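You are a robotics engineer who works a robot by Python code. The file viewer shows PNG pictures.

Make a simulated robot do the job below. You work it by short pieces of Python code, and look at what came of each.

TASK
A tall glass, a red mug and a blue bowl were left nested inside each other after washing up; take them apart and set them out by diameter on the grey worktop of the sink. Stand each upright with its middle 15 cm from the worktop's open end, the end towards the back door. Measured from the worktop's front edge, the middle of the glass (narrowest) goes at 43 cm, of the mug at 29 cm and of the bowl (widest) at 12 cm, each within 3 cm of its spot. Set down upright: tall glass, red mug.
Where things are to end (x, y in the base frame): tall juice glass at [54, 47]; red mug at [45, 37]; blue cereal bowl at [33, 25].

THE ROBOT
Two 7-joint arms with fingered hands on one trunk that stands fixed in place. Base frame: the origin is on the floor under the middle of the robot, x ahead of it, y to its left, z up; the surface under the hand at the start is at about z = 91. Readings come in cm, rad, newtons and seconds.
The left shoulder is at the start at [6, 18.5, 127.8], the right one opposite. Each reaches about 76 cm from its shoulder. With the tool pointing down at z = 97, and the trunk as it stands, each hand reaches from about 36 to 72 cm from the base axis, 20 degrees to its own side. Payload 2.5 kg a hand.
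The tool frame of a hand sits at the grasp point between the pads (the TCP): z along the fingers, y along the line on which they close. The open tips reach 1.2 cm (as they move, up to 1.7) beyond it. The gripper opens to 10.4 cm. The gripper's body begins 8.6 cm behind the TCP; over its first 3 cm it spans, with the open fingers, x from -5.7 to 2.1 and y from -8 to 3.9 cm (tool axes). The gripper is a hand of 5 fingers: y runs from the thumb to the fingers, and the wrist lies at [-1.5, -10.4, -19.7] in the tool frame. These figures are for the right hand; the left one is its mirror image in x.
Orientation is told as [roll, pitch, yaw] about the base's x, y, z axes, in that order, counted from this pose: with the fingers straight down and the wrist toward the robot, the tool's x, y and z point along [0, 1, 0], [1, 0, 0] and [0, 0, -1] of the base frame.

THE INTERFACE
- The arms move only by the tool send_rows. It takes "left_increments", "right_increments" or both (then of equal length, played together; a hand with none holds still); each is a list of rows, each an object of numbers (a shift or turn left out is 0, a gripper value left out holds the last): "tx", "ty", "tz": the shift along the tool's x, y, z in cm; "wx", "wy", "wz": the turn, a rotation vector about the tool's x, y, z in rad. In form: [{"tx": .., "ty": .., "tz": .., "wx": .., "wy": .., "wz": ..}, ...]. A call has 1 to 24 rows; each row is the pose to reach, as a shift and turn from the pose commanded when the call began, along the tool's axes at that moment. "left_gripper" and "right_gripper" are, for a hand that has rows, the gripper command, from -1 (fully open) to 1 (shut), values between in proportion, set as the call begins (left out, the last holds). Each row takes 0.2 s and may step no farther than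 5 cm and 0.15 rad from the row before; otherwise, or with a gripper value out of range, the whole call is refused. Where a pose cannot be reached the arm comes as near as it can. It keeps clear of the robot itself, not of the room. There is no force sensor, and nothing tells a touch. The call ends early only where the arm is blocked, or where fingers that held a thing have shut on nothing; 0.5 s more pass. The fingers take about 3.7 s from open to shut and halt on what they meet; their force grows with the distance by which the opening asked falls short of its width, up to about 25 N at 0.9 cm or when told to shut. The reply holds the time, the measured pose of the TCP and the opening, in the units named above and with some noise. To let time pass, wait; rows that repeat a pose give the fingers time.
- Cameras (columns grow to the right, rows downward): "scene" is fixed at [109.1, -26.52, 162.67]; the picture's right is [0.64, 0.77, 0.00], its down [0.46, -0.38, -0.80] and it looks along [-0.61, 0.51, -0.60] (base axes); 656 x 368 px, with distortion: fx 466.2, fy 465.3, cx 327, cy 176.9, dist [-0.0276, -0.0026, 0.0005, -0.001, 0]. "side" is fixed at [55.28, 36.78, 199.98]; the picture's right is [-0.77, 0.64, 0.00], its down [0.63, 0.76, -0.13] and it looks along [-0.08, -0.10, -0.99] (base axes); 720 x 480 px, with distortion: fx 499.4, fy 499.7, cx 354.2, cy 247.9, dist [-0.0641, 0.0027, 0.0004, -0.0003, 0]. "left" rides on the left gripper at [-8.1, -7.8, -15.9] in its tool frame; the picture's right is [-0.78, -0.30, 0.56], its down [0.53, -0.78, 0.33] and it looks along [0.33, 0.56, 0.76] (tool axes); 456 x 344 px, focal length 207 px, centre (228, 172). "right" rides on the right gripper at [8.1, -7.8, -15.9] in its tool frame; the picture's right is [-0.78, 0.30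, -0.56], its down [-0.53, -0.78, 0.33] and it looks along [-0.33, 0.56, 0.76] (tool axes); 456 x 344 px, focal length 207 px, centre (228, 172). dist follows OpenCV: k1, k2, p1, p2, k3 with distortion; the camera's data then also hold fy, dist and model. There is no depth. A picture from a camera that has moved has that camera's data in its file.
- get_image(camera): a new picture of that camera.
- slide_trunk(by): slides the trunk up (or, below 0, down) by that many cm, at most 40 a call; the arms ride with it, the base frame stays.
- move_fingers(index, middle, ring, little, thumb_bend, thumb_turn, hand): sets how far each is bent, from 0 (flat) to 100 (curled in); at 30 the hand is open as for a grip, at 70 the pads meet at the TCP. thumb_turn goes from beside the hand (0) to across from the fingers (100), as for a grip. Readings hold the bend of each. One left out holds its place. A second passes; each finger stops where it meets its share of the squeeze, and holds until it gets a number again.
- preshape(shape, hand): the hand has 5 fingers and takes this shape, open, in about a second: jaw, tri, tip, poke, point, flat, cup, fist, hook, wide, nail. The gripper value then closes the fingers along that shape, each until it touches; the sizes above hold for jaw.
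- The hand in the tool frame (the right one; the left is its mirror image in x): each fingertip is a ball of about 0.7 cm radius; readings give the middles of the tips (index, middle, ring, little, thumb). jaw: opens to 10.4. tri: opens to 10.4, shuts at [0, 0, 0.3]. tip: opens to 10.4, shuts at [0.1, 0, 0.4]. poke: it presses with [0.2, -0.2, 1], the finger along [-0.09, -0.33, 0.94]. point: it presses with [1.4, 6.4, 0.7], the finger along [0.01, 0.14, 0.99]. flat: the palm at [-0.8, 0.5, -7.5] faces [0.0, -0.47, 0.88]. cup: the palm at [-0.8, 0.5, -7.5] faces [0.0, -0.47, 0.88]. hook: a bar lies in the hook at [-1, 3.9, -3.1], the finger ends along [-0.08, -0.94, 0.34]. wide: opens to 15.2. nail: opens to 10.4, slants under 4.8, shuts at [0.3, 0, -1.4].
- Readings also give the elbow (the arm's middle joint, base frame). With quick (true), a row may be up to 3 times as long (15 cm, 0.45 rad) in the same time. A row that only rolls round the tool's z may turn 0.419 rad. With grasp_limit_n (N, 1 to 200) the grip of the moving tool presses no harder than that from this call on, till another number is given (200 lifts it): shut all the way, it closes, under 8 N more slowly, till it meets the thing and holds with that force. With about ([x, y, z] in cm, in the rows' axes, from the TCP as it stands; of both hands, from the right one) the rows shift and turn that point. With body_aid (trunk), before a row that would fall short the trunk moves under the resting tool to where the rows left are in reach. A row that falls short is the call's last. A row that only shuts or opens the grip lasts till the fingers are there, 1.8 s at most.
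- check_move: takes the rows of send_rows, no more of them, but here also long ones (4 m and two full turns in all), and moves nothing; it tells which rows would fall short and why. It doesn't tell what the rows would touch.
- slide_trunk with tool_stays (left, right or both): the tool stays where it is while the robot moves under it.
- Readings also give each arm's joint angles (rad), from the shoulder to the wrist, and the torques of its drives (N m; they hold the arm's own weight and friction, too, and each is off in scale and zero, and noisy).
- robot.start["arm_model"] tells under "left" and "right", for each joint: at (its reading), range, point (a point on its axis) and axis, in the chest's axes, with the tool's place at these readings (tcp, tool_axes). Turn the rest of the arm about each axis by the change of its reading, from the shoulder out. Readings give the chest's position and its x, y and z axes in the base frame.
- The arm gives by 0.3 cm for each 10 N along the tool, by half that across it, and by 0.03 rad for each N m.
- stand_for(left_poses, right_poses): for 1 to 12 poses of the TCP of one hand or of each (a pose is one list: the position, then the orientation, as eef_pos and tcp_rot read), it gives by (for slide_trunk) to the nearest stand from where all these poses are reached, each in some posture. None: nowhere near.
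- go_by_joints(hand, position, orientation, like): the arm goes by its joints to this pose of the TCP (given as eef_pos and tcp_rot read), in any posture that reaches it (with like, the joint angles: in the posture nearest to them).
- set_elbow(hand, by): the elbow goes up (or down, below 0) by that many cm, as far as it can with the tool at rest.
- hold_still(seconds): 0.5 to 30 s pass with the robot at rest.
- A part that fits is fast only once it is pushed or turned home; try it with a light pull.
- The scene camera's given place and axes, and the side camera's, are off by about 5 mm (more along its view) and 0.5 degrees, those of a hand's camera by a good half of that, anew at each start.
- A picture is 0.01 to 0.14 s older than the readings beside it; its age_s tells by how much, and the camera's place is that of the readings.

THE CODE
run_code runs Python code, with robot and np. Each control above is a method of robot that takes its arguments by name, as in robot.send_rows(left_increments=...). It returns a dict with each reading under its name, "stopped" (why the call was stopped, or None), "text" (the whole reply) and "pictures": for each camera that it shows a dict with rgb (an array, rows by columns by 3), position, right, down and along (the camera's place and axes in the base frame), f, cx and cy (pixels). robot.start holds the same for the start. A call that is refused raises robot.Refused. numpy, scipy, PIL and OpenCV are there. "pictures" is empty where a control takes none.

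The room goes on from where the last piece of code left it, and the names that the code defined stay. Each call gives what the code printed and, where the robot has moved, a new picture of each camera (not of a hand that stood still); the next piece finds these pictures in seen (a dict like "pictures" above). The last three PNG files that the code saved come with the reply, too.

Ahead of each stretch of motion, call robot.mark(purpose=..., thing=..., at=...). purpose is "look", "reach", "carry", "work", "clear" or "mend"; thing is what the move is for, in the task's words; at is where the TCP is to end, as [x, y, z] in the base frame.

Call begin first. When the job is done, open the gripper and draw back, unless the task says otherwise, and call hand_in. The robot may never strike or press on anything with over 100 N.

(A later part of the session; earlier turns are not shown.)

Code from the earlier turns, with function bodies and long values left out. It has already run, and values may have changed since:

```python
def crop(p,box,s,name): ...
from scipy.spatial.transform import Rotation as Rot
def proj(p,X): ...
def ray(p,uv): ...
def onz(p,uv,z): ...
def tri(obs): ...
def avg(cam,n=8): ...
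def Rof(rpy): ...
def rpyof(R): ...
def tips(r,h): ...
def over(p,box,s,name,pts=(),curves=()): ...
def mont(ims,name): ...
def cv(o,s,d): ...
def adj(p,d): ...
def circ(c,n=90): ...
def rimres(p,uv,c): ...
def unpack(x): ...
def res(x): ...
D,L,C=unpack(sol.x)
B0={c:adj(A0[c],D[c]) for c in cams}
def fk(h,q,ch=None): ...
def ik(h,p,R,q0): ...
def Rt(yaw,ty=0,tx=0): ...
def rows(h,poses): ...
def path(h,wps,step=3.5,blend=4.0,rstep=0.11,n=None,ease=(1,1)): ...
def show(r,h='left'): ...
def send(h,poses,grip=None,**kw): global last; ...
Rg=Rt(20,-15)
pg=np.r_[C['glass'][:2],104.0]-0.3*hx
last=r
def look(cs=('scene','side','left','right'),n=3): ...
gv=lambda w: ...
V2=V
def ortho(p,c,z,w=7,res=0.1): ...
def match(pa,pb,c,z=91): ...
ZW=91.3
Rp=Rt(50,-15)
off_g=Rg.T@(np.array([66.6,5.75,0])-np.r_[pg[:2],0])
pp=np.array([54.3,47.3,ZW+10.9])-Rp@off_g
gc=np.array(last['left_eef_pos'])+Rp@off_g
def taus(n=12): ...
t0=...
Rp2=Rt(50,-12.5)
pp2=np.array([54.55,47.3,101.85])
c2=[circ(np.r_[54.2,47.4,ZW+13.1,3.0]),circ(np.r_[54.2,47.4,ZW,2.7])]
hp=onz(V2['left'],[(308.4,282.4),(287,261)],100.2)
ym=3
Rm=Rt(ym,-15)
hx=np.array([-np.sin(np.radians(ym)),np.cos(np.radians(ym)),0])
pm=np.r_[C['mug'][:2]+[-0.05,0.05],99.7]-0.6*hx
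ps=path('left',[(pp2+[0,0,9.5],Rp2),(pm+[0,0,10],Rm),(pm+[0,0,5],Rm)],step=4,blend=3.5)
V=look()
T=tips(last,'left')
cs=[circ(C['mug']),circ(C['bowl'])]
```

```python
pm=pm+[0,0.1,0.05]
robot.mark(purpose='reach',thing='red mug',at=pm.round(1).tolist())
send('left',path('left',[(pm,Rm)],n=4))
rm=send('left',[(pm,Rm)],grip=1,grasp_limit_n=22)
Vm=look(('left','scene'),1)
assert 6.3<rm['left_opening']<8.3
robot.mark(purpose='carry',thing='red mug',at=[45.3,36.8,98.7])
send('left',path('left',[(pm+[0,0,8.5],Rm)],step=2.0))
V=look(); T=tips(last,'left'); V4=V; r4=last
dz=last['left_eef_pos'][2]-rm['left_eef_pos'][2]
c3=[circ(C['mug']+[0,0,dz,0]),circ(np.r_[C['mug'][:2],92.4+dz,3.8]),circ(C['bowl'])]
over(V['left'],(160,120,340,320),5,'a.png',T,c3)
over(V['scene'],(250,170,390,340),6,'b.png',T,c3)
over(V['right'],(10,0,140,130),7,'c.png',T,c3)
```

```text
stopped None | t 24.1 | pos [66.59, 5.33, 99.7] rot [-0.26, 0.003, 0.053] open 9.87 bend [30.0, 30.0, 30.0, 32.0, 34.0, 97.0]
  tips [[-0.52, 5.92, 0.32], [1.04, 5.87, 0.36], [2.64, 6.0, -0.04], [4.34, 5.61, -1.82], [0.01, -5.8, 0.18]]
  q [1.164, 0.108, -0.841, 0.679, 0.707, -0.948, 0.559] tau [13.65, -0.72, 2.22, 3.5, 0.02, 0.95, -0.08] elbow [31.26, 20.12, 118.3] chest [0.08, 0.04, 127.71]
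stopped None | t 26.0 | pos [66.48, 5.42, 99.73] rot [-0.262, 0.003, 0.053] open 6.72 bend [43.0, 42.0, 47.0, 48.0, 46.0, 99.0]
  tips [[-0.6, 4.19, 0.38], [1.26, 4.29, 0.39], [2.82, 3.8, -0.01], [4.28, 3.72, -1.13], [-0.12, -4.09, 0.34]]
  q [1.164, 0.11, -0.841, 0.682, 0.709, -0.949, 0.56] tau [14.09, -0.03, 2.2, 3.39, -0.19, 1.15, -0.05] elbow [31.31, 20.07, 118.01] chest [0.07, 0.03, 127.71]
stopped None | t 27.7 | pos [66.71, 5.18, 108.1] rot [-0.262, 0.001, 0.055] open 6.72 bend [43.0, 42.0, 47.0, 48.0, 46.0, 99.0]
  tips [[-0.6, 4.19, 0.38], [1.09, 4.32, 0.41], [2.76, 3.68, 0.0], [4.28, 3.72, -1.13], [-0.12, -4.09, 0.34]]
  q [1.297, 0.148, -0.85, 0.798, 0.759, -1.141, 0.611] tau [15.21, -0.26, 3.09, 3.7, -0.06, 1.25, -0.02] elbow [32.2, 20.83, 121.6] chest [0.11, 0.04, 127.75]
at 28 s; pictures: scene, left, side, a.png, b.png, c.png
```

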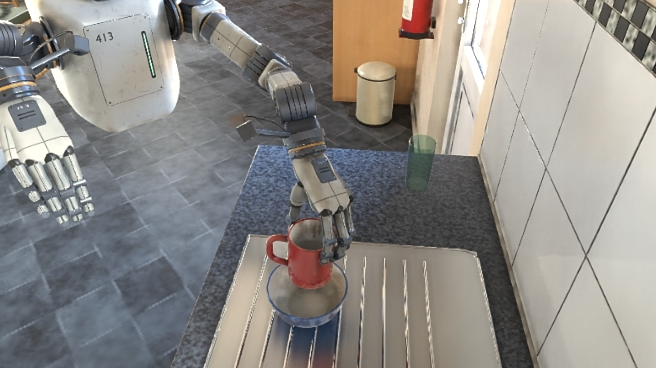

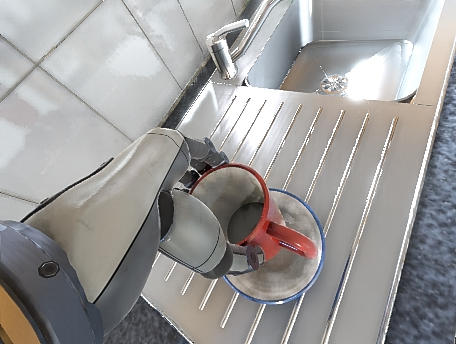

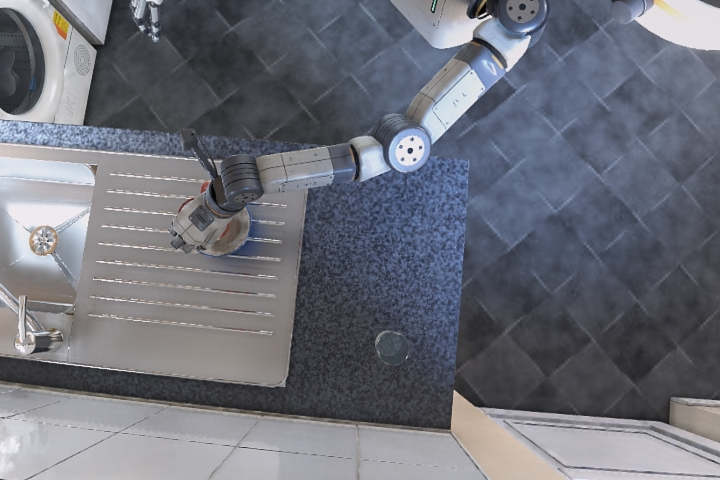

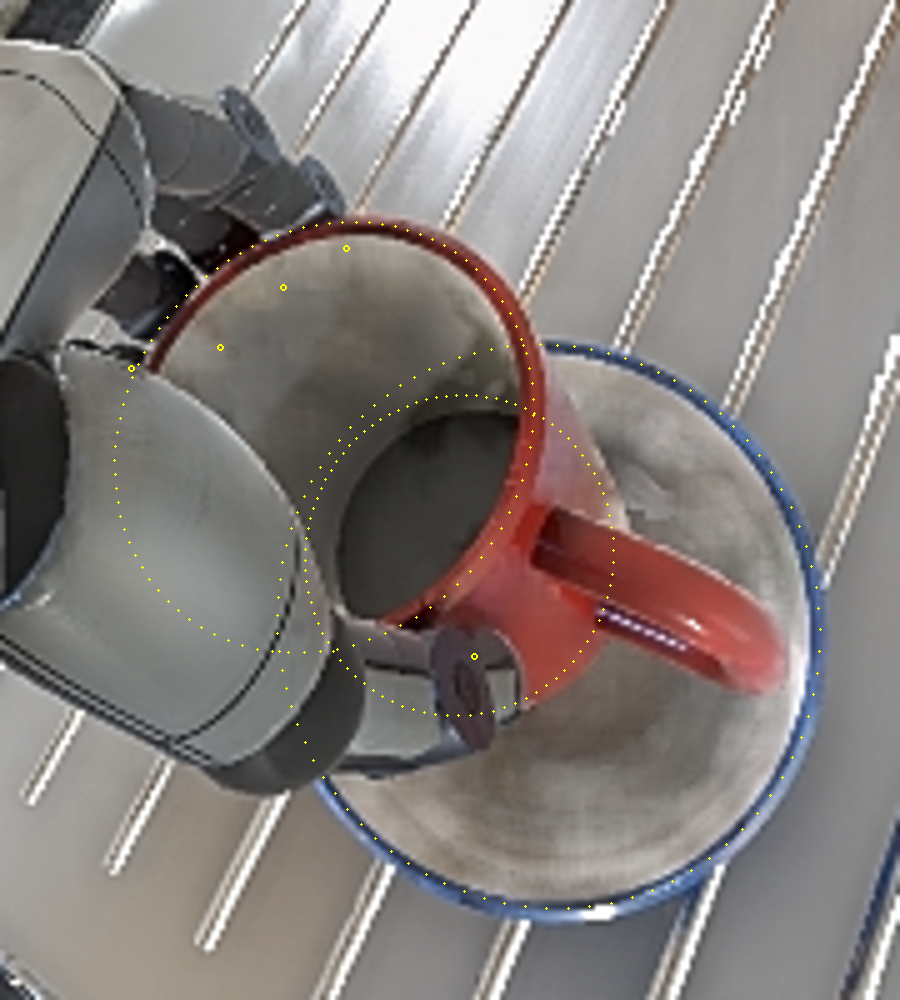

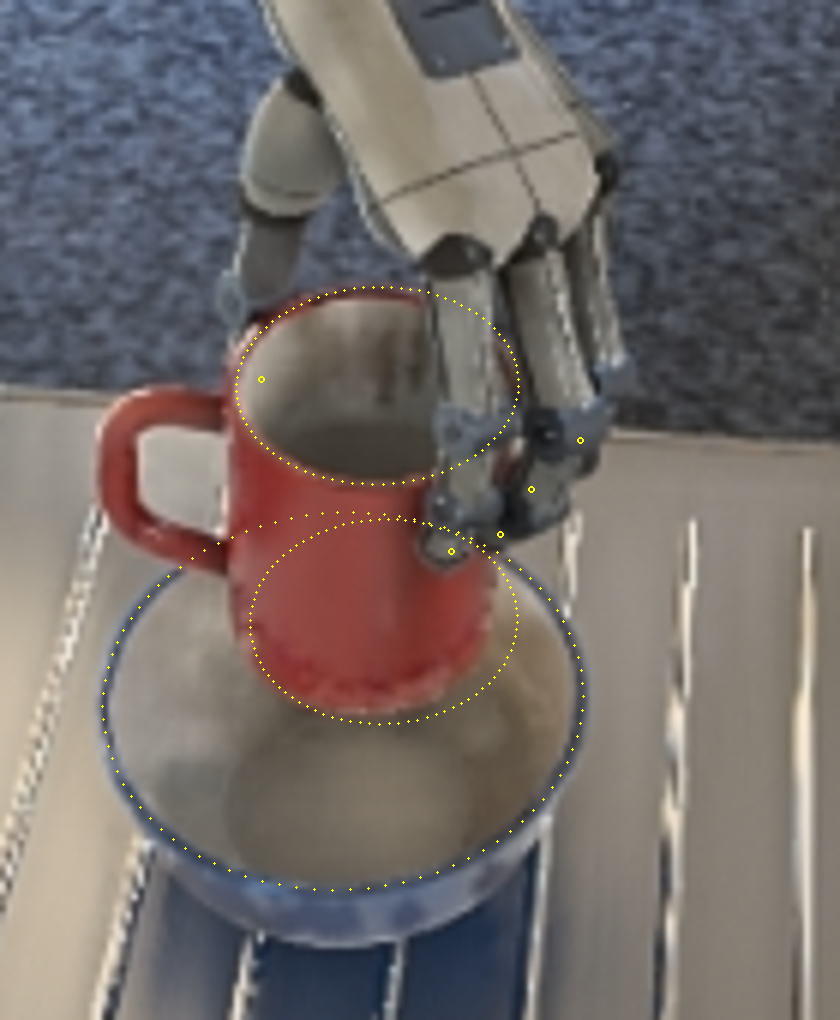

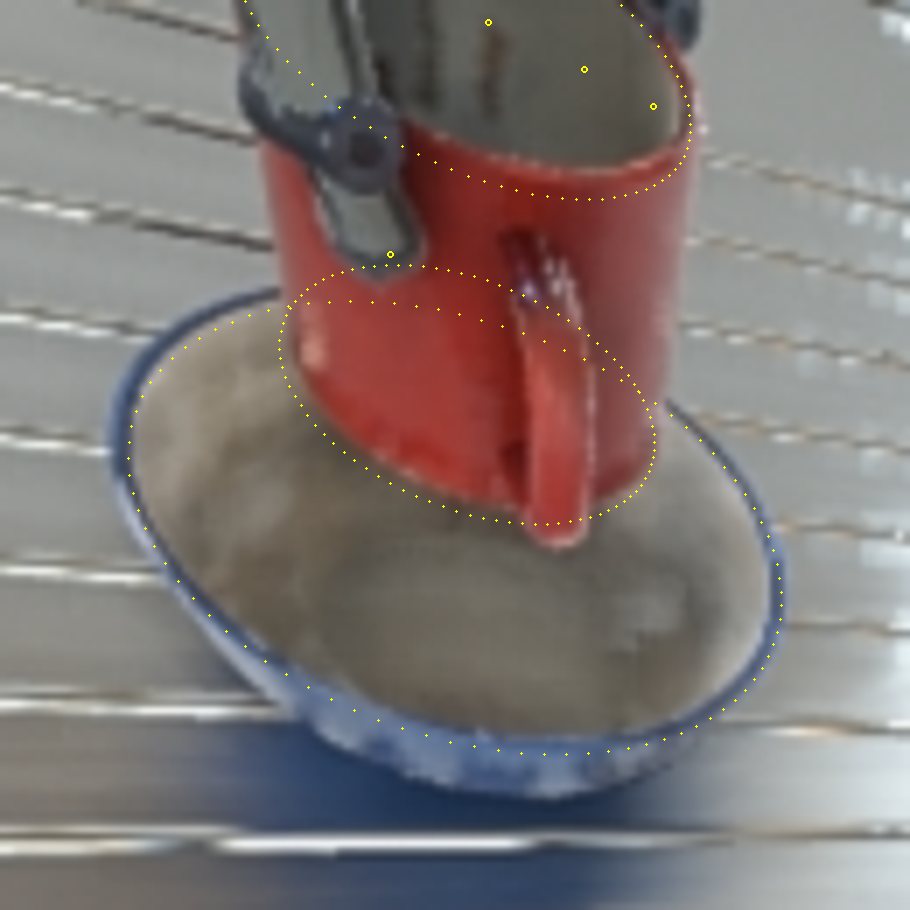

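```python
Rq=Rt(45,-15); off_m=Rm.T@(np.r_[C['mug'][:2]+[0,-0.15],0]-np.r_[pm[:2],0])
pq=np.array([44.95,37.3,ZW+7.25])-Rq@off_m; print(pq)
ps=path('left',[((60,15,108.2),Rt(16,-15)),(pq+[0,0,6],Rq),(pq+[0,0,1.4],Rq)],step=3.6,blend=4)
print(len(ps),robot.check_move(left_increments=rows('left',ps))['text'])
robot.mark(purpose='carry',thing='red mug',at=pq.round(1).tolist())
send('left',ps)
V=look(); T=tips(last,'left'); V5=V
gc=np.array(last['left_eef_pos'])+Rq@off_m
c3=[circ(np.r_[gc+[0,0,2.0],3.75]),circ(np.r_[gc-[0,0,7.25],3.5])]
mont([over(V['left'],(160,140,340,300),4,None,T,c3),over(V['side'],(340,230,440,330),7,None,T,c3)],'a.png')
over(V['scene'],(320,110,440,220),8,'b.png',T,c3)
mont([over(V['scene'],(255,240,365,340),6,None),over(V['right'],(15,30,135,125),6,None)],'c.png')
```

```text
[45.136 37.065 98.55 ]
17 every row is in reach
left fingertips at the last pose, as now bent (base frame): [[48.6, 39.5, 99.7], [47.5, 40.8, 99.3], [45.8, 41.6, 99.2], [44.6, 42.7, 99.9], [42.4, 34.0, 99.7]]
stopped None | t 31.5 | pos [45.26, 37.0, 99.92] rot [-0.259, 0.0, 0.782] open 6.72 bend [43.0, 42.0, 47.0, 48.0, 46.0, 99.0]
  tips [[-0.6, 4.19, 0.38], [1.09, 4.32, 0.41], [2.77, 3.8, 0.02], [4.09, 3.59, -1.09], [0.0, -4.05, 0.27]]
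  q [0.319, 1.367, -0.538, 1.965, 0.688, -1.096, 1.555] tau [6.63, 7.25, 5.46, 1.27, -0.84, 0.64, 0.04] elbow [9.8, 44.75, 121.95] chest [0.1, 0.06, 127.71]
at 31 s; pictures: scene, left, side, a.png, b.png, c.png
```

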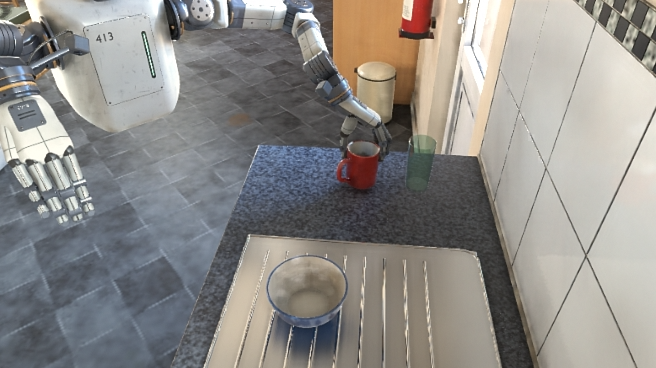

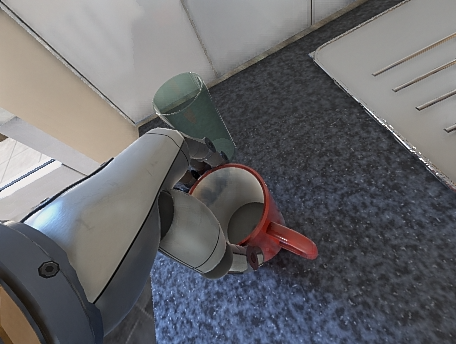

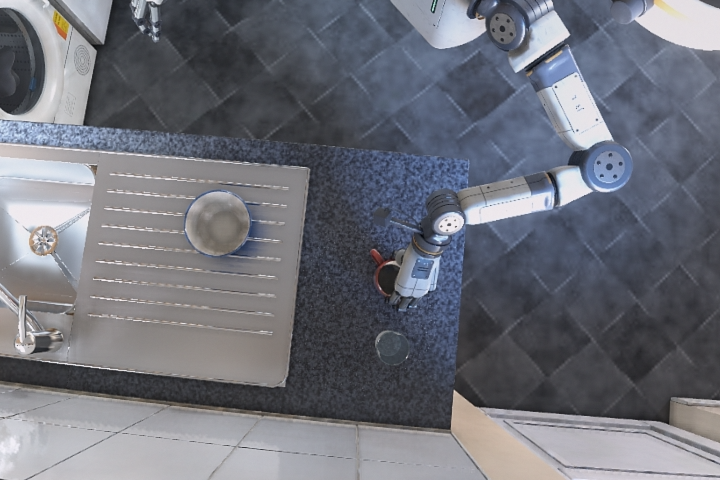

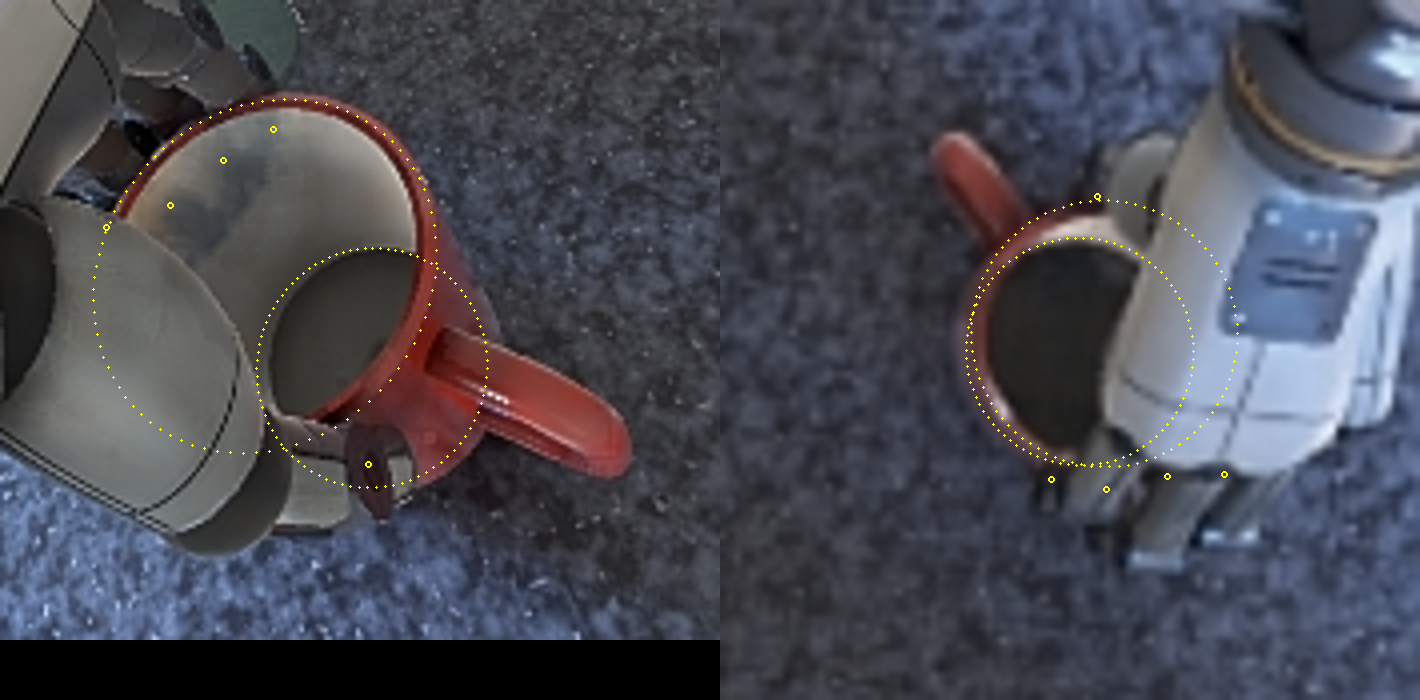

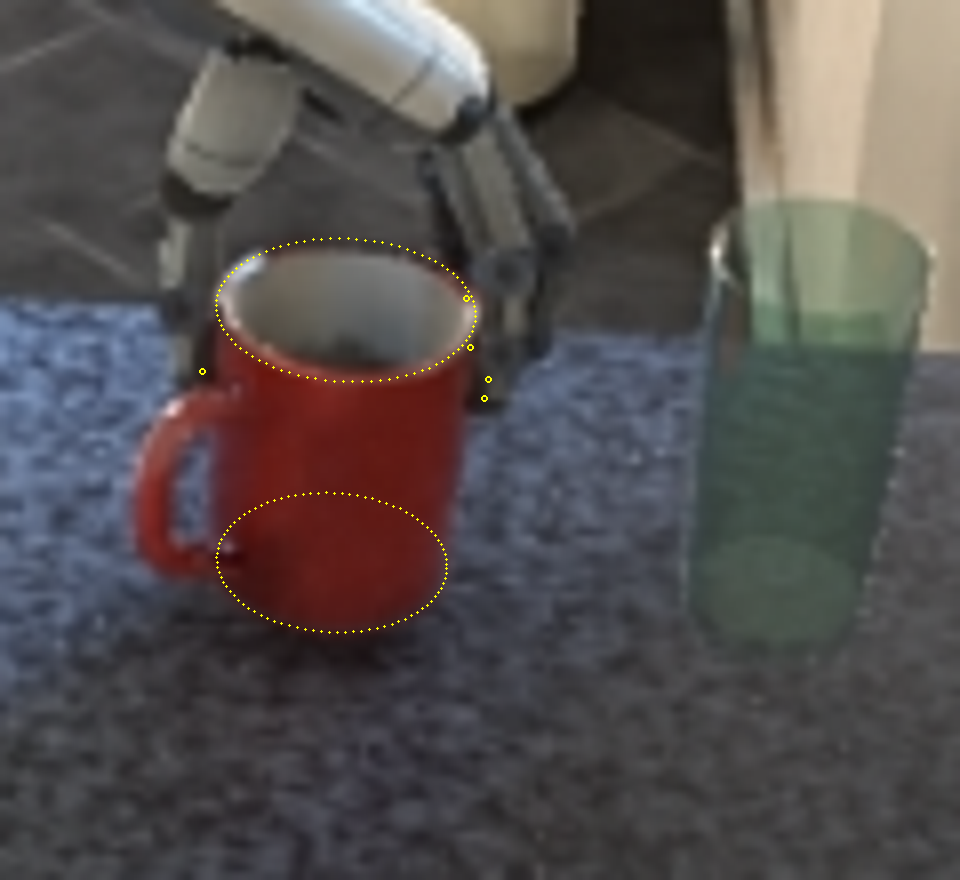

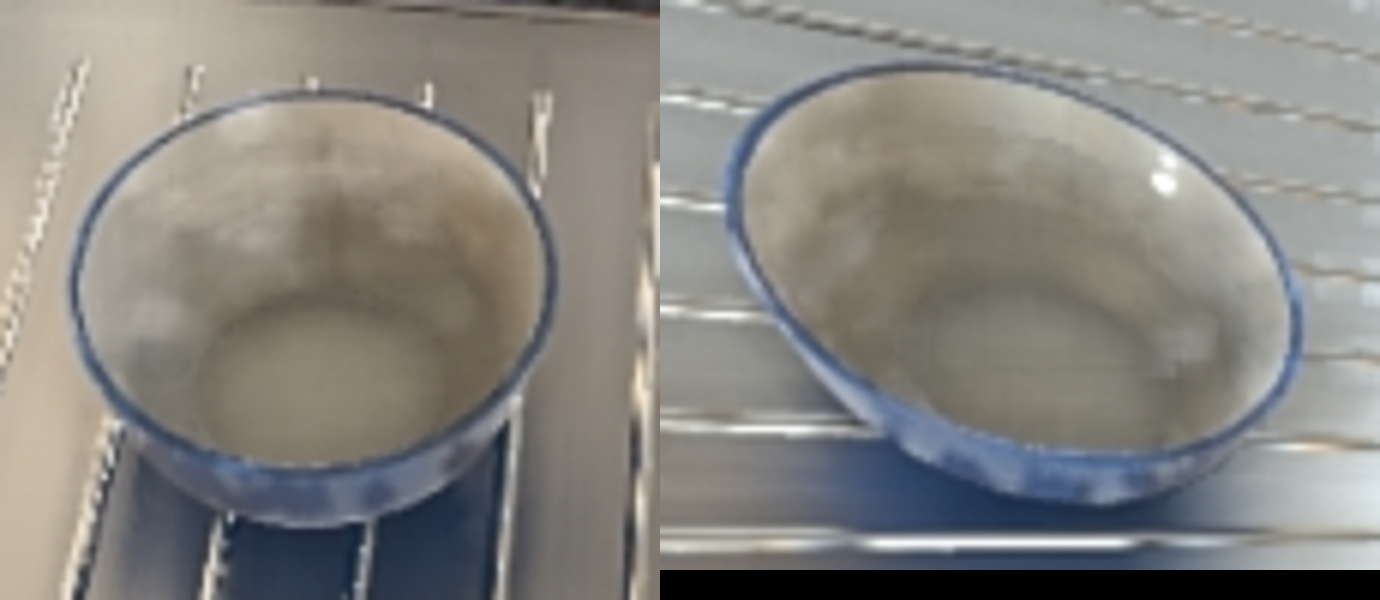

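```python
pq2=np.r_[pq[:2],98.25]
send('left',path('left',[(pq2,Rq)],n=4))
V=look(); V6=V
cb=C['bowl']
prof=[(7.15,97.5),(6.8,96),(6.3,94.5),(5.6,93.2),(3.8,92.3)]
cc=[circ(np.r_[cb[:2],z,r],60) for r,z in prof]
mont([over(V['scene'],(255,240,365,340),6,None,curves=cc),over(V['right'],(15,30,135,125),6,None,curves=cc)],'a.png')
mont([over(V['side'],(170,175,270,275),7,None,curves=[cc[0],cc[-1]]),over(B0['left'],(335,5,435,105),7,None,curves=cc)],'b.png')
over(V['scene'],(320,110,440,220),8,'c.png',curves=[circ([45.1,37.25,ZW,3.5]),circ([45.1,37.25,ZW+9.25,3.75])])
```

```text
stopped None | t 32.5 | pos [45.43, 37.08, 98.66] rot [-0.264, -0.007, 0.781] open 6.67 bend [43.0, 43.0, 47.0, 48.0, 46.0, 99.0]
  tips [[-0.6, 4.19, 0.38], [1.09, 4.32, 0.41], [2.62, 3.68, 0.06], [4.09, 3.59, -1.09], [-0.04, -4.11, 0.35]]
  q [0.295, 1.346, -0.55, 1.944, 0.642, -1.063, 1.571] tau [3.46, 6.72, 2.69, 0.42, -0.39, -0.18, -0.06] elbow [9.76, 44.43, 121.73] chest [0.01, -0.11, 127.74]
at 32 s; pictures: scene, left, side, a.png, b.png, c.png
```

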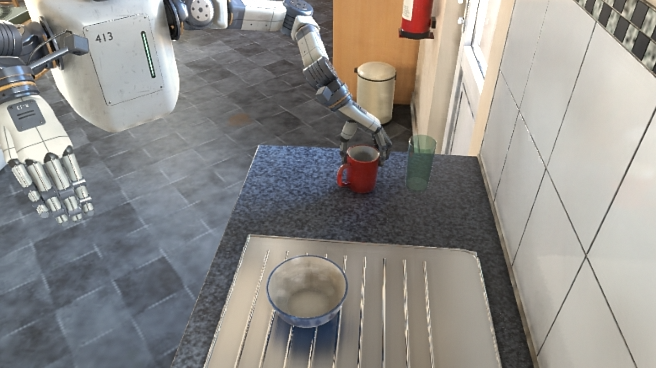

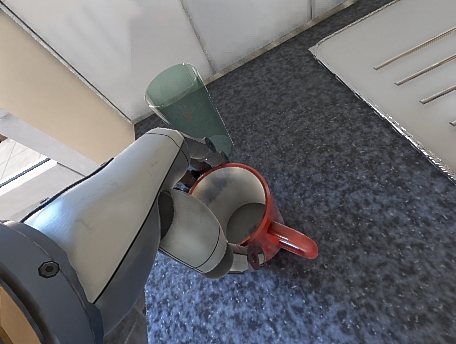

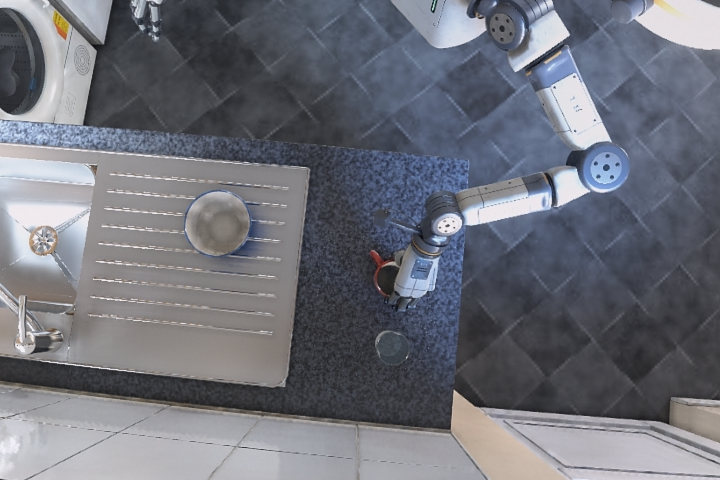

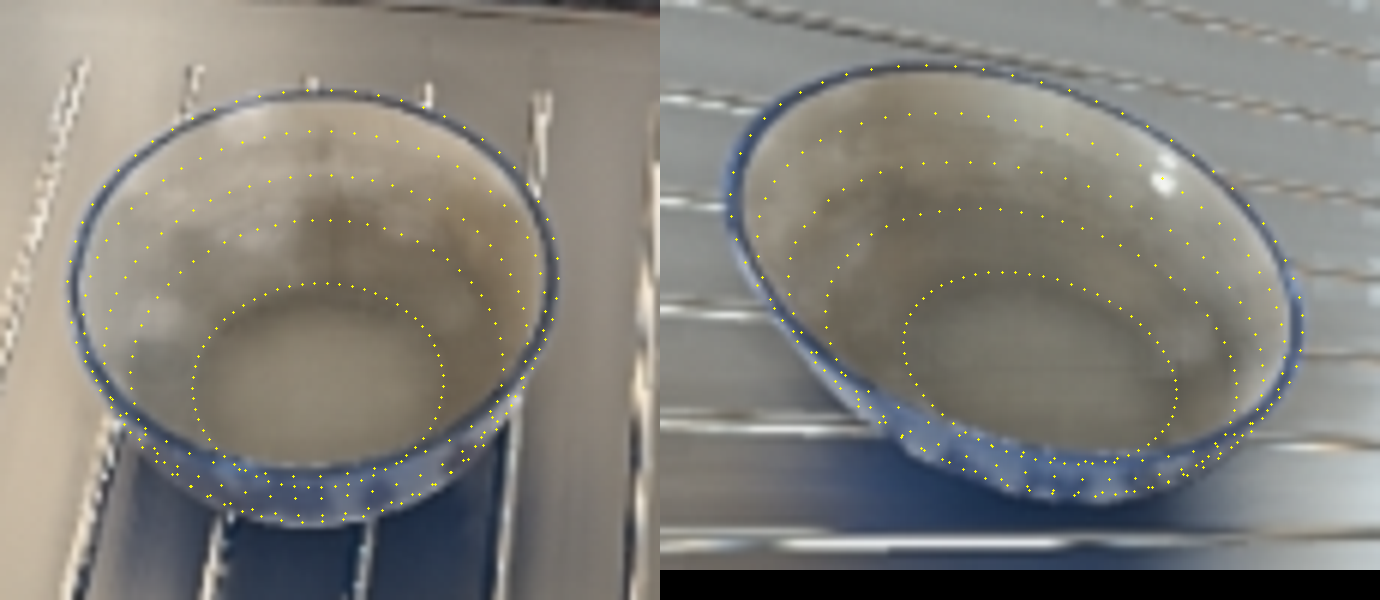

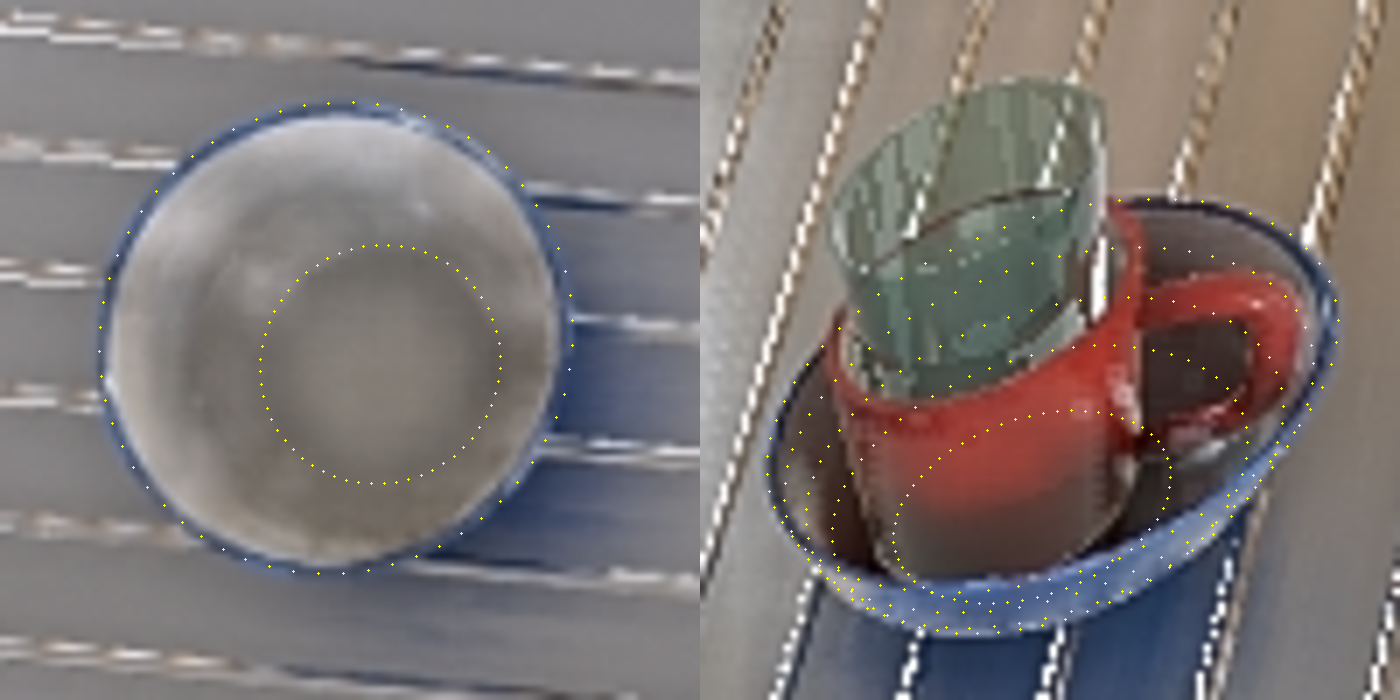

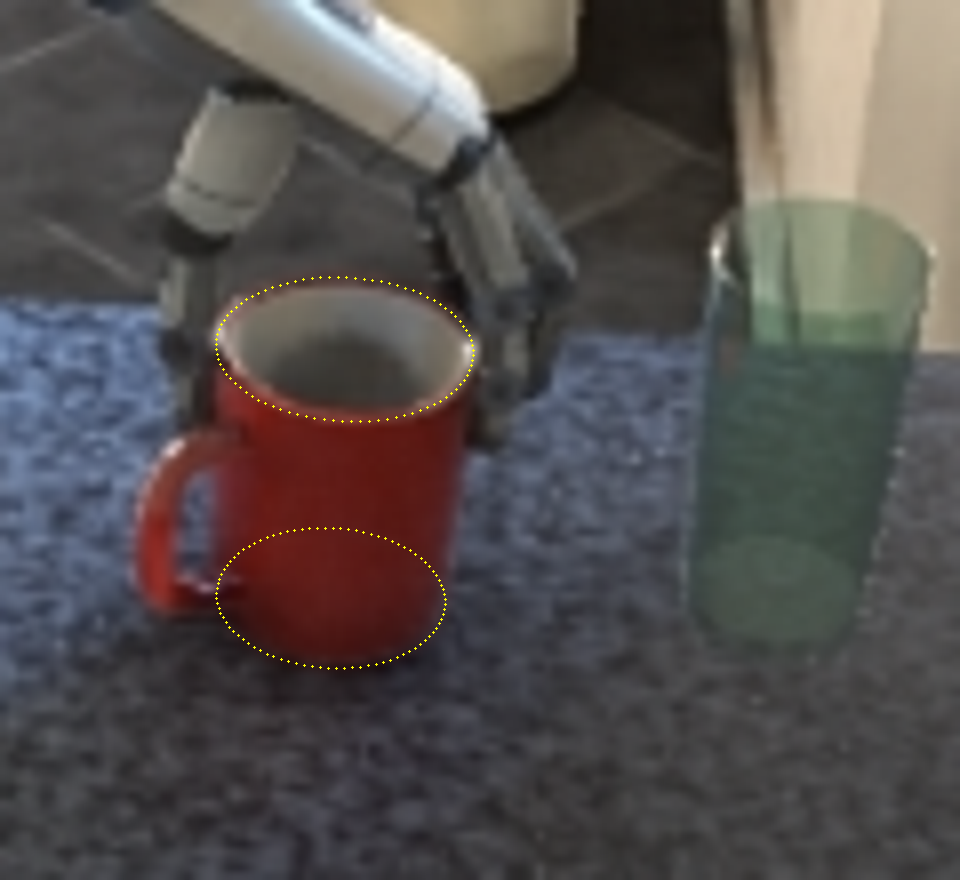

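```python
def Rb(az,th,al=13,sl=16,sg=1): return Rt(az,-sg*th,sl)@Rot.from_euler('x',al,degrees=True).as_matrix()
def bp(c,az,z,r=6.4): a=np.radians(az); return np.array([c[0]+r*np.cos(a),c[1]+r*np.sin(a),z])
ql=np.array(last['left_joint angles']); SH=np.array([6,18.5,127.7])
for th in (25,32):
    for az in (90,100,110,120):
        p=bp(cb,az,95.4);R=Rb(az,th); q,e,m=ik('left',p,R,np.array([1.1,0.05,-0.7,0.7,0.3,-1.2,2.2])); w=p+R@[1.5,-10.4,-19.7]
        print('pick',th,az,q,round(e,2),round(m,2),w,np.linalg.norm(w-SH).round(1))
    for az in (70,85,100,115):
        p=bp((33,25.3),az,95);R=Rb(az,th); q,e,m=ik('left',p,R,np.array([0,1.1,-0.3,2.2,0.6,-1.3,2.2])); w=p+R@[1.5,-10.4,-19.7]
        print('place',th,az,q,round(e,2),round(m,2),w,fk('left',q)[2][3],'cam',p+R@[-8.1,-7.8,-15.9])
    t=np.array([[-.6,2.3,.4],[1.1,2.3,.4],[2.7,2.4,0],[4.2,2.5,-1.1],[0,-2.3,.3]]); print((t@Rb(0,th).T))
for th,az,az2 in[(28,105,90),(32,100,85)]:
    R=Rb(az,th);R2=Rb(az2,th)
    w=[(pq2+[0,0,8],Rq),(bp(cb,az,104),R),(bp(cb,az,95.4),R),(bp(cb,az,101),R),(bp((33,25.3),az2,100),R2),(bp((33,25.3),az2,95),R2),(bp((33,25.3),az2,105),R2)]
    print(robot.check_move(left_increments=rows('left',w))['text'])
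for th in (35,42):
    for c,az in [(cb,-75),(cb,-90),((33,25.3),-40),((33,25.3),-20)]:
        p=bp(c,az,95.4);R=Rb(az,th,sg=-1); q,e,m=ik('right',p,R,np.array([1.1,0.05,-0.7,0.7,0.3,-1.2,2.2])); print('right',th,az,q,round(e,2),round(m,2))
```

```text
pick 25 90 [ 1.079  0.06  -0.708  0.649  0.334 -1.277  2.117] 0.0 0.46 [ 55.287  10.998 115.123] 51.4
pick 25 100 [ 1.046  0.047 -0.716  0.726  0.263 -1.384  2.335] 0.0 0.45 [ 54.383   9.089 115.123] 50.9
pick 25 110 [ 1.036  0.008 -0.715  0.74   0.201 -1.474  2.532] 0.0 0.41 [ 53.824   7.051 115.123] 50.8
pick 25 120 [ 1.048 -0.05  -0.713  0.695  0.155 -1.541  2.717] 0.0 0.29 [ 53.627   4.948 115.123] 51.1
place 25 70 [-0.022  1.724 -0.647  2.169  0.836 -0.645  2.341] 0.0 0.34 [ 25.265  34.632 114.723] [  7.559  45.349 130.628] cam [ 35.711  32.597 114.425]
place 25 85 [ 0.004  1.74  -0.724  2.289  0.638 -0.797  2.781] 0.0 0.22 [ 23.113  32.312 114.723] [  7.383  45.32  130.975] cam [ 33.73   33.05  114.425]
place 25 100 [-0.616  0.867  0.286  2.391  0.505 -1.472  2.343] 0.0 0.12 [ 21.635  29.514 114.723] [ -2.374  39.43  112.706] cam [ 31.7    32.975 114.425]
place 25 115 [-0.556  0.851  0.147  2.465  0.376 -1.653  2.667] 0.0 0.05 [ 20.932  26.429 114.723] [ -1.695  38.972 111.746] cam [ 29.757  32.377 114.425]
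[[ 1.911 -0.927 -1.139]
 [ 1.713  0.614 -1.83 ]
 [ 1.799  2.219 -2.212]
 [ 2.217  4.022 -2.002]
 [-2.163  0.095  0.832]]
pick 32 90 [ 0.969  0.126 -0.732  0.865  0.255 -1.26   2.255] 0.0 0.53 [ 53.064  10.608 113.762] 49.7
pick 32 100 [ 0.951  0.089 -0.739  0.9    0.165 -1.372  2.46 ] 0.0 0.49 [ 52.261   8.319 113.762] 49.4
pick 32 110 [ 0.953  0.032 -0.744  0.88   0.094 -1.469  2.647] 0.0 0.35 [ 51.868   5.924 113.762] 49.6
pick 32 120 [ 0.979 -0.041 -0.749  0.802  0.047 -1.545  2.826] 0.0 0.18 [ 51.897   3.498 113.762] 50.3
place 32 70 [ 0.034  1.758 -0.817  2.193  0.5   -0.51   2.674] 0.0 0.32 [ 23.042  35.026 113.362] [  7.144  45.283 131.353] cam [ 33.516  33.357 114.295]
place 32 85 [-0.711  0.82   0.389  2.323  0.556 -1.188  2.046] 0.0 0.19 [ 20.864  32.117 113.362] [ -4.355  38.736 112.977] cam [ 31.413  33.216 114.295]
place 32 100 [-0.704  0.77   0.291  2.429  0.335 -1.356  2.371] 0.0 0.08 [ 19.513  28.744 113.362] [ -4.927  37.691 112.02 ] cam [ 29.419  32.535 114.295]
place 32 115 [-0.627  0.778  0.105  2.499  0.161 -1.579  2.711] 0.0 0.01 [ 19.082  25.136 113.362] [ -3.688  37.579 111.105] cam [ 27.668  31.362 114.295]
[[ 1.943 -0.99  -1.027]
 [ 1.695  0.452 -1.893]
 [ 1.727  2.004 -2.46 ]
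 [ 2.085  3.832 -2.464]
 [-2.166  0.119  0.82 ]]
every row is in reach
left fingertips at the last pose, as now bent (base frame): [[34.2, 35.3, 103.0], [32.7, 35.2, 102.2], [31.0, 34.6, 102.1], [29.3, 34.8, 102.3], [32.8, 28.0, 106.7]]
every row is in reach
left fingertips at the last pose, as now bent (base frame): [[35.1, 35.2, 103.1], [33.6, 35.1, 102.2], [32.0, 34.7, 102.0], [30.2, 35.0, 102.1], [33.0, 28.0, 106.7]]
right 35 -75 [ 1.095 -0.115 -0.767  0.497  0.282 -0.995  2.082] 0.0 0.29
right 35 -90 [ 1.043 -0.136 -0.814  0.622  0.134 -1.19   2.448] 0.0 0.27
right 35 -40 [ 0.679 -0.115 -1.266  1.579  0.197 -1.459  2.277] 0.0 0.29
right 35 -20 [ 0.776 -0.109 -1.217  1.425  0.468 -1.238  1.865] 0.0 0.29
right 42 -75 [ 0.98  -0.038 -0.808  0.717  0.18  -0.976  2.244] 0.0 0.36
right 42 -90 [ 0.955 -0.095 -0.85   0.767  0.012 -1.176  2.588] 0.0 0.31
right 42 -40 [ 0.607 -0.066 -1.286  1.64   0.065 -1.37   2.35 ] 0.0 0.34
right 42 -20 [ 0.72  -0.041 -1.235  1.499  0.396 -1.119  1.942] 0.0 0.36
at 32 s; pictures: scene, side
```

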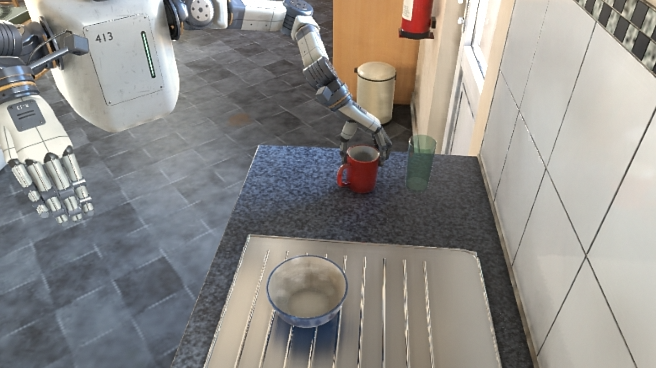

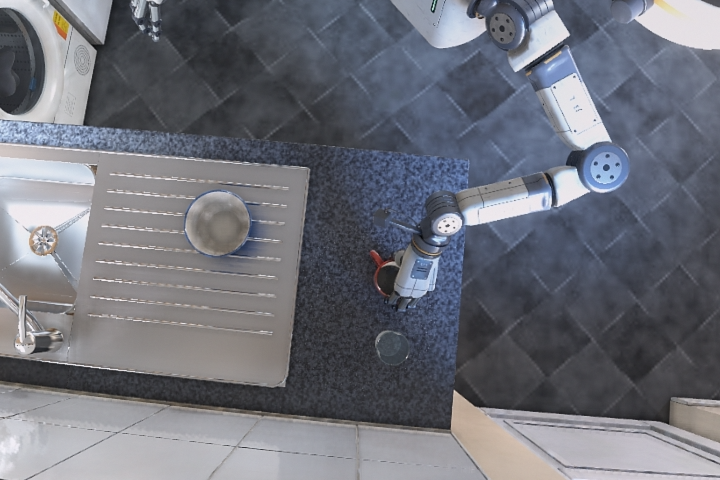

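```python
AZ=100; Rk=Rb(AZ,27); pk=bp(cb,AZ,95.5,6.5); pk_pre=bp(cb,AZ,102,7.4)
up=pq2+[0,-0.3,7]
robot.mark(purpose='clear',thing='red mug',at=up.round(1).tolist())
send('left',[(pq2+[0,0,0.2],Rq)]*6+path('left',[(up,Rq)],n=4),grip=-1)
assert last['left_opening']>9.3
ps=path('left',[(pk_pre+[-1,1.5,3.5],Rb(AZ-4,27)),(pk_pre,Rk)],step=4,blend=3,rstep=0.12)
print(len(ps),robot.check_move(left_increments=rows('left',ps+[(pk,Rk)]))['text'])
robot.mark(purpose='reach',thing='blue bowl',at=pk.round(1).tolist())
send('left',ps,grip=gv(3.0))
V=look(); T=tips(last,'left'); V7=V; print(T, np.linalg.norm(T[:,:2]-cb[:2],axis=1))
cs=[circ(cb)]
over(V['left'],(160,120,380,340),4,'a.png',T,cs)
over(V['scene'],(240,170,380,340),6,'b.png',T,cs)
over(V['right'],(0,0,140,130),7,'c.png',T,cs)
```

```text
stopped None | t 34.9 | pos [45.09, 36.83, 105.3] rot [-0.259, 0.0, 0.784] open 9.86 bend [30.0, 30.0, 30.0, 31.0, 34.0, 97.0]
  tips [[-0.71, 5.84, 0.29], [1.05, 5.94, 0.41], [2.7, 5.99, 0.1], [4.37, 5.71, -1.89], [0.04, -5.93, 0.02]]
  q [0.403, 1.426, -0.463, 2.026, 0.833, -1.211, 1.494] tau [5.33, 6.89, 4.56, 1.18, -0.69, 0.49, -0.01] elbow [9.51, 45.25, 124.22] chest [0.05, -0.06, 127.72]
13 every row is in reach
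left fingertips at the last pose, as now bent (base frame): [[65.0, 16.5, 92.9], [63.6, 16.0, 92.0], [62.0, 15.8, 91.5], [59.7, 15.8, 92.5], [65.0, 5.9, 98.2]]
stopped None | t 38.0 | pos [64.54, 12.19, 101.92] rot [-0.516, 0.478, 1.626] open 3.0 bend [59.0, 59.0, 58.0, 58.0, 58.0, 100.0]
  tips [[-0.53, 2.25, 0.41], [1.07, 2.18, 0.4], [2.73, 2.31, 0.13], [4.33, 2.5, -1.18], [-0.03, -2.28, 0.35]]
  q [1.079, 0.127, -0.703, 0.958, 0.291, -1.574, 2.34] tau [12.01, -0.03, 1.65, 3.32, -0.39, 0.43, -0.1] elbow [30.14, 20.52, 116.31] chest [0.05, -0.06, 127.77]
[[ 65.094  14.178 100.801]
 [ 63.723  13.68  100.139]
 [ 62.157  13.44   99.561]
 [ 60.104  13.657  99.784]
 [ 64.858  10.047 102.712]] [ 9.326  9.035  9.288 10.439  5.248]
at 38 s; pictures: scene, left, side, a.png, b.png, c.png
```

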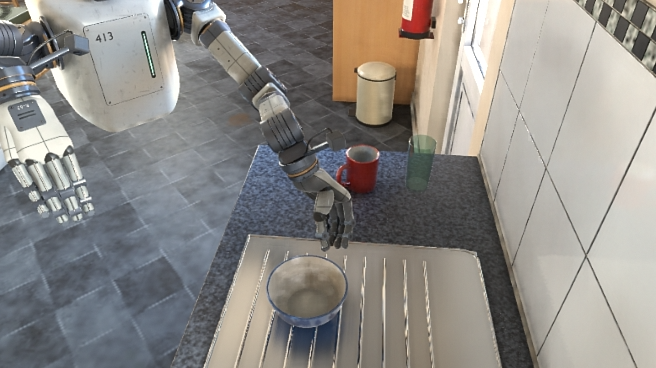

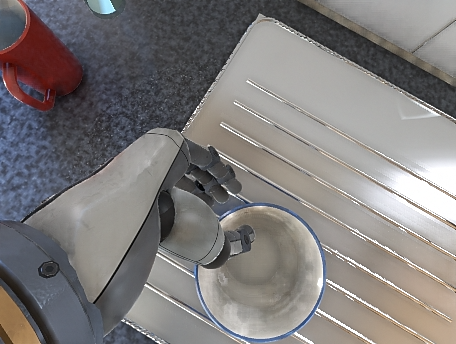

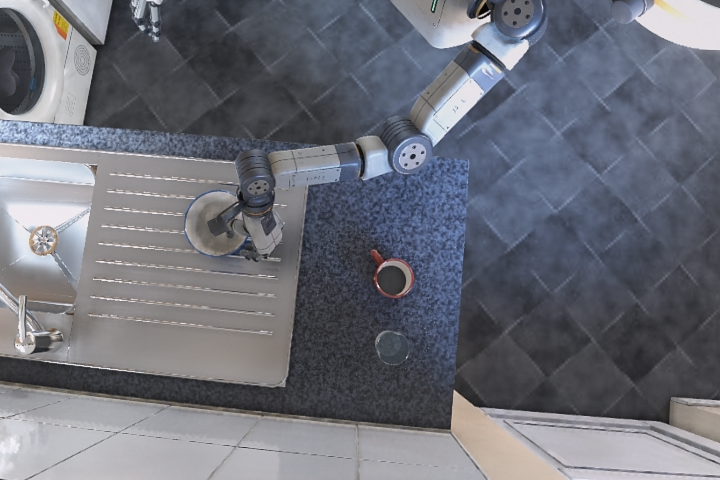

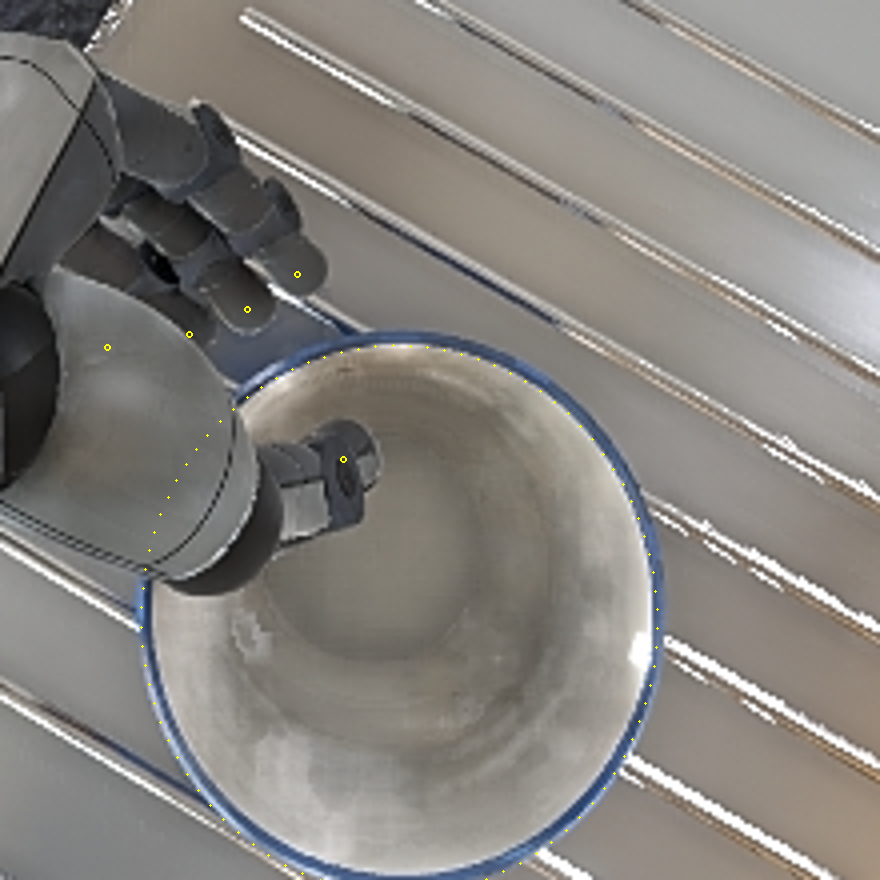

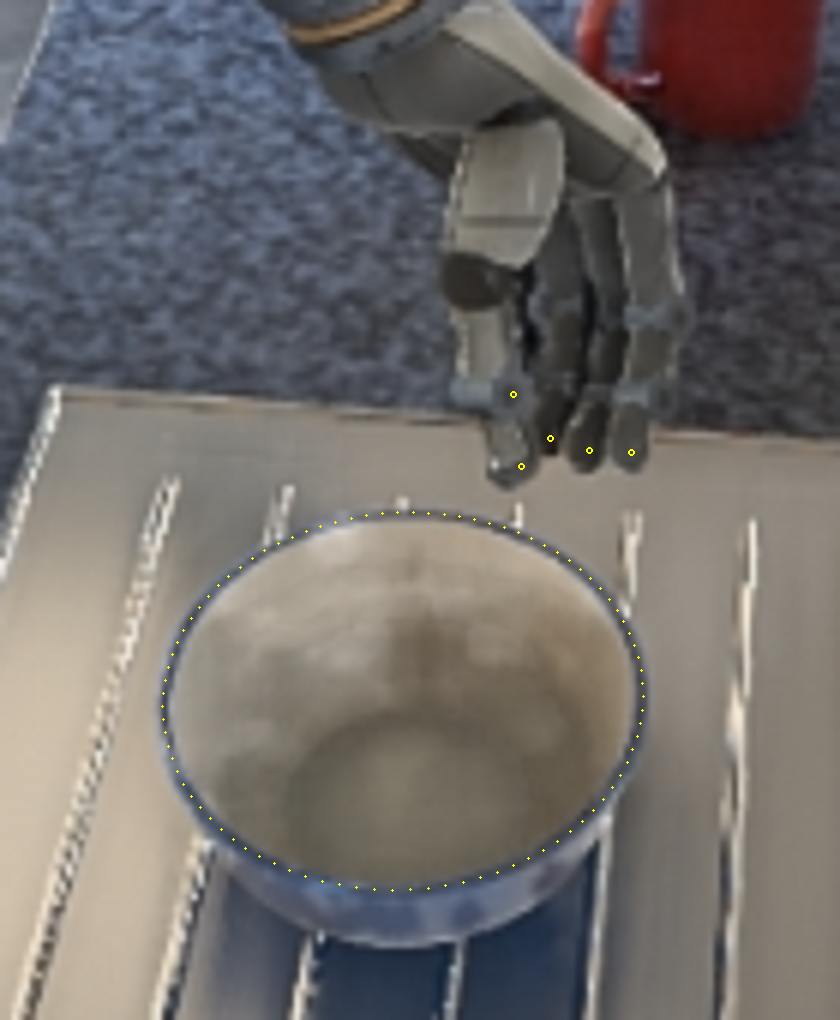

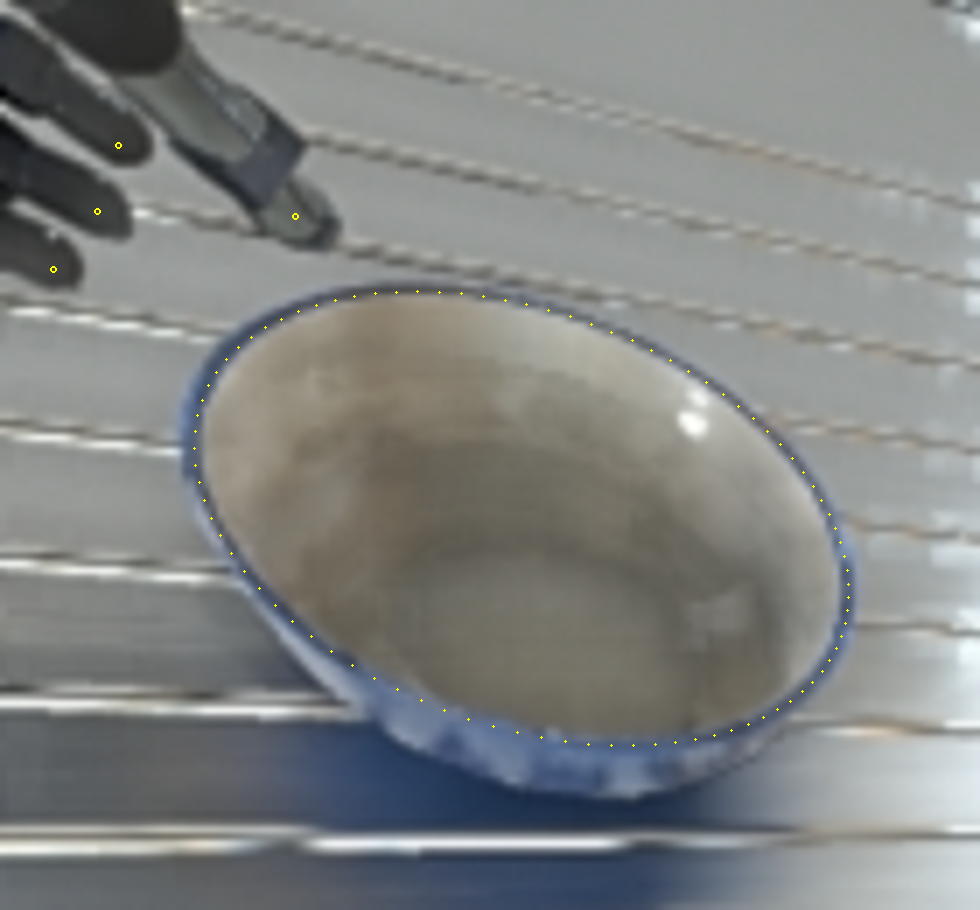

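```python
pk=bp(cb,AZ,95.55,6.6)
robot.mark(purpose='reach',thing='blue bowl',at=pk.round(1).tolist())
send('left',path('left',[(pk,Rk)],n=5))
rk=send('left',[(pk,Rk)],grip=1,grasp_limit_n=200)
V=look(); T=tips(last,'left'); V8=V; print(T, np.linalg.norm(T[:,:2]-cb[:2],axis=1))
over(V['left'],(160,120,380,340),4,'a.png',T,cs)
over(V['scene'],(240,190,380,340),6,'b.png',T,cs)
over(V['right'],(0,0,140,130),7,'c.png',T,cs)
```

```text
stopped None | t 39.5 | pos [64.68, 11.54, 95.53] rot [-0.516, 0.478, 1.625] open 3.0 bend [59.0, 59.0, 58.0, 58.0, 58.0, 100.0]
  tips [[-0.53, 2.25, 0.41], [1.07, 2.18, 0.4], [2.73, 2.31, 0.13], [4.33, 2.5, -1.18], [-0.03, -2.28, 0.35]]
  q [1.011, 0.073, -0.721, 0.808, 0.241, -1.395, 2.367] tau [12.21, -0.54, 1.18, 3.46, -0.47, 0.38, -0.06] elbow [29.65, 19.02, 114.28] chest [0.05, -0.06, 127.77]
stopped None | t 42.1 | pos [64.76, 11.33, 95.68] rot [-0.511, 0.472, 1.626] open 0.0 bend [71.0, 71.0, 72.0, 72.0, 68.0, 100.0]
  tips [[-1.17, 0.27, 0.36], [1.43, 0.26, 0.44], [2.67, 0.04, -0.1], [4.28, 0.23, -1.16], [0.08, -0.9, 0.3]]
  q [1.018, 0.066, -0.724, 0.792, 0.237, -1.393, 2.365] tau [14.27, -0.98, 1.76, 4.54, -0.43, 0.58, 0.05] elbow [29.59, 18.85, 114.79] chest [0.09, 0.12, 127.8]
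[[65.935 11.753 95.787]
 [63.744 11.013 94.597]
 [62.414 10.681 94.577]
 [60.482 10.806 94.612]
 [64.889 10.397 95.821]] [6.881 6.457 6.696 7.932 5.589]
at 42 s; pictures: scene, left, side, a.png, b.png, c.png
```

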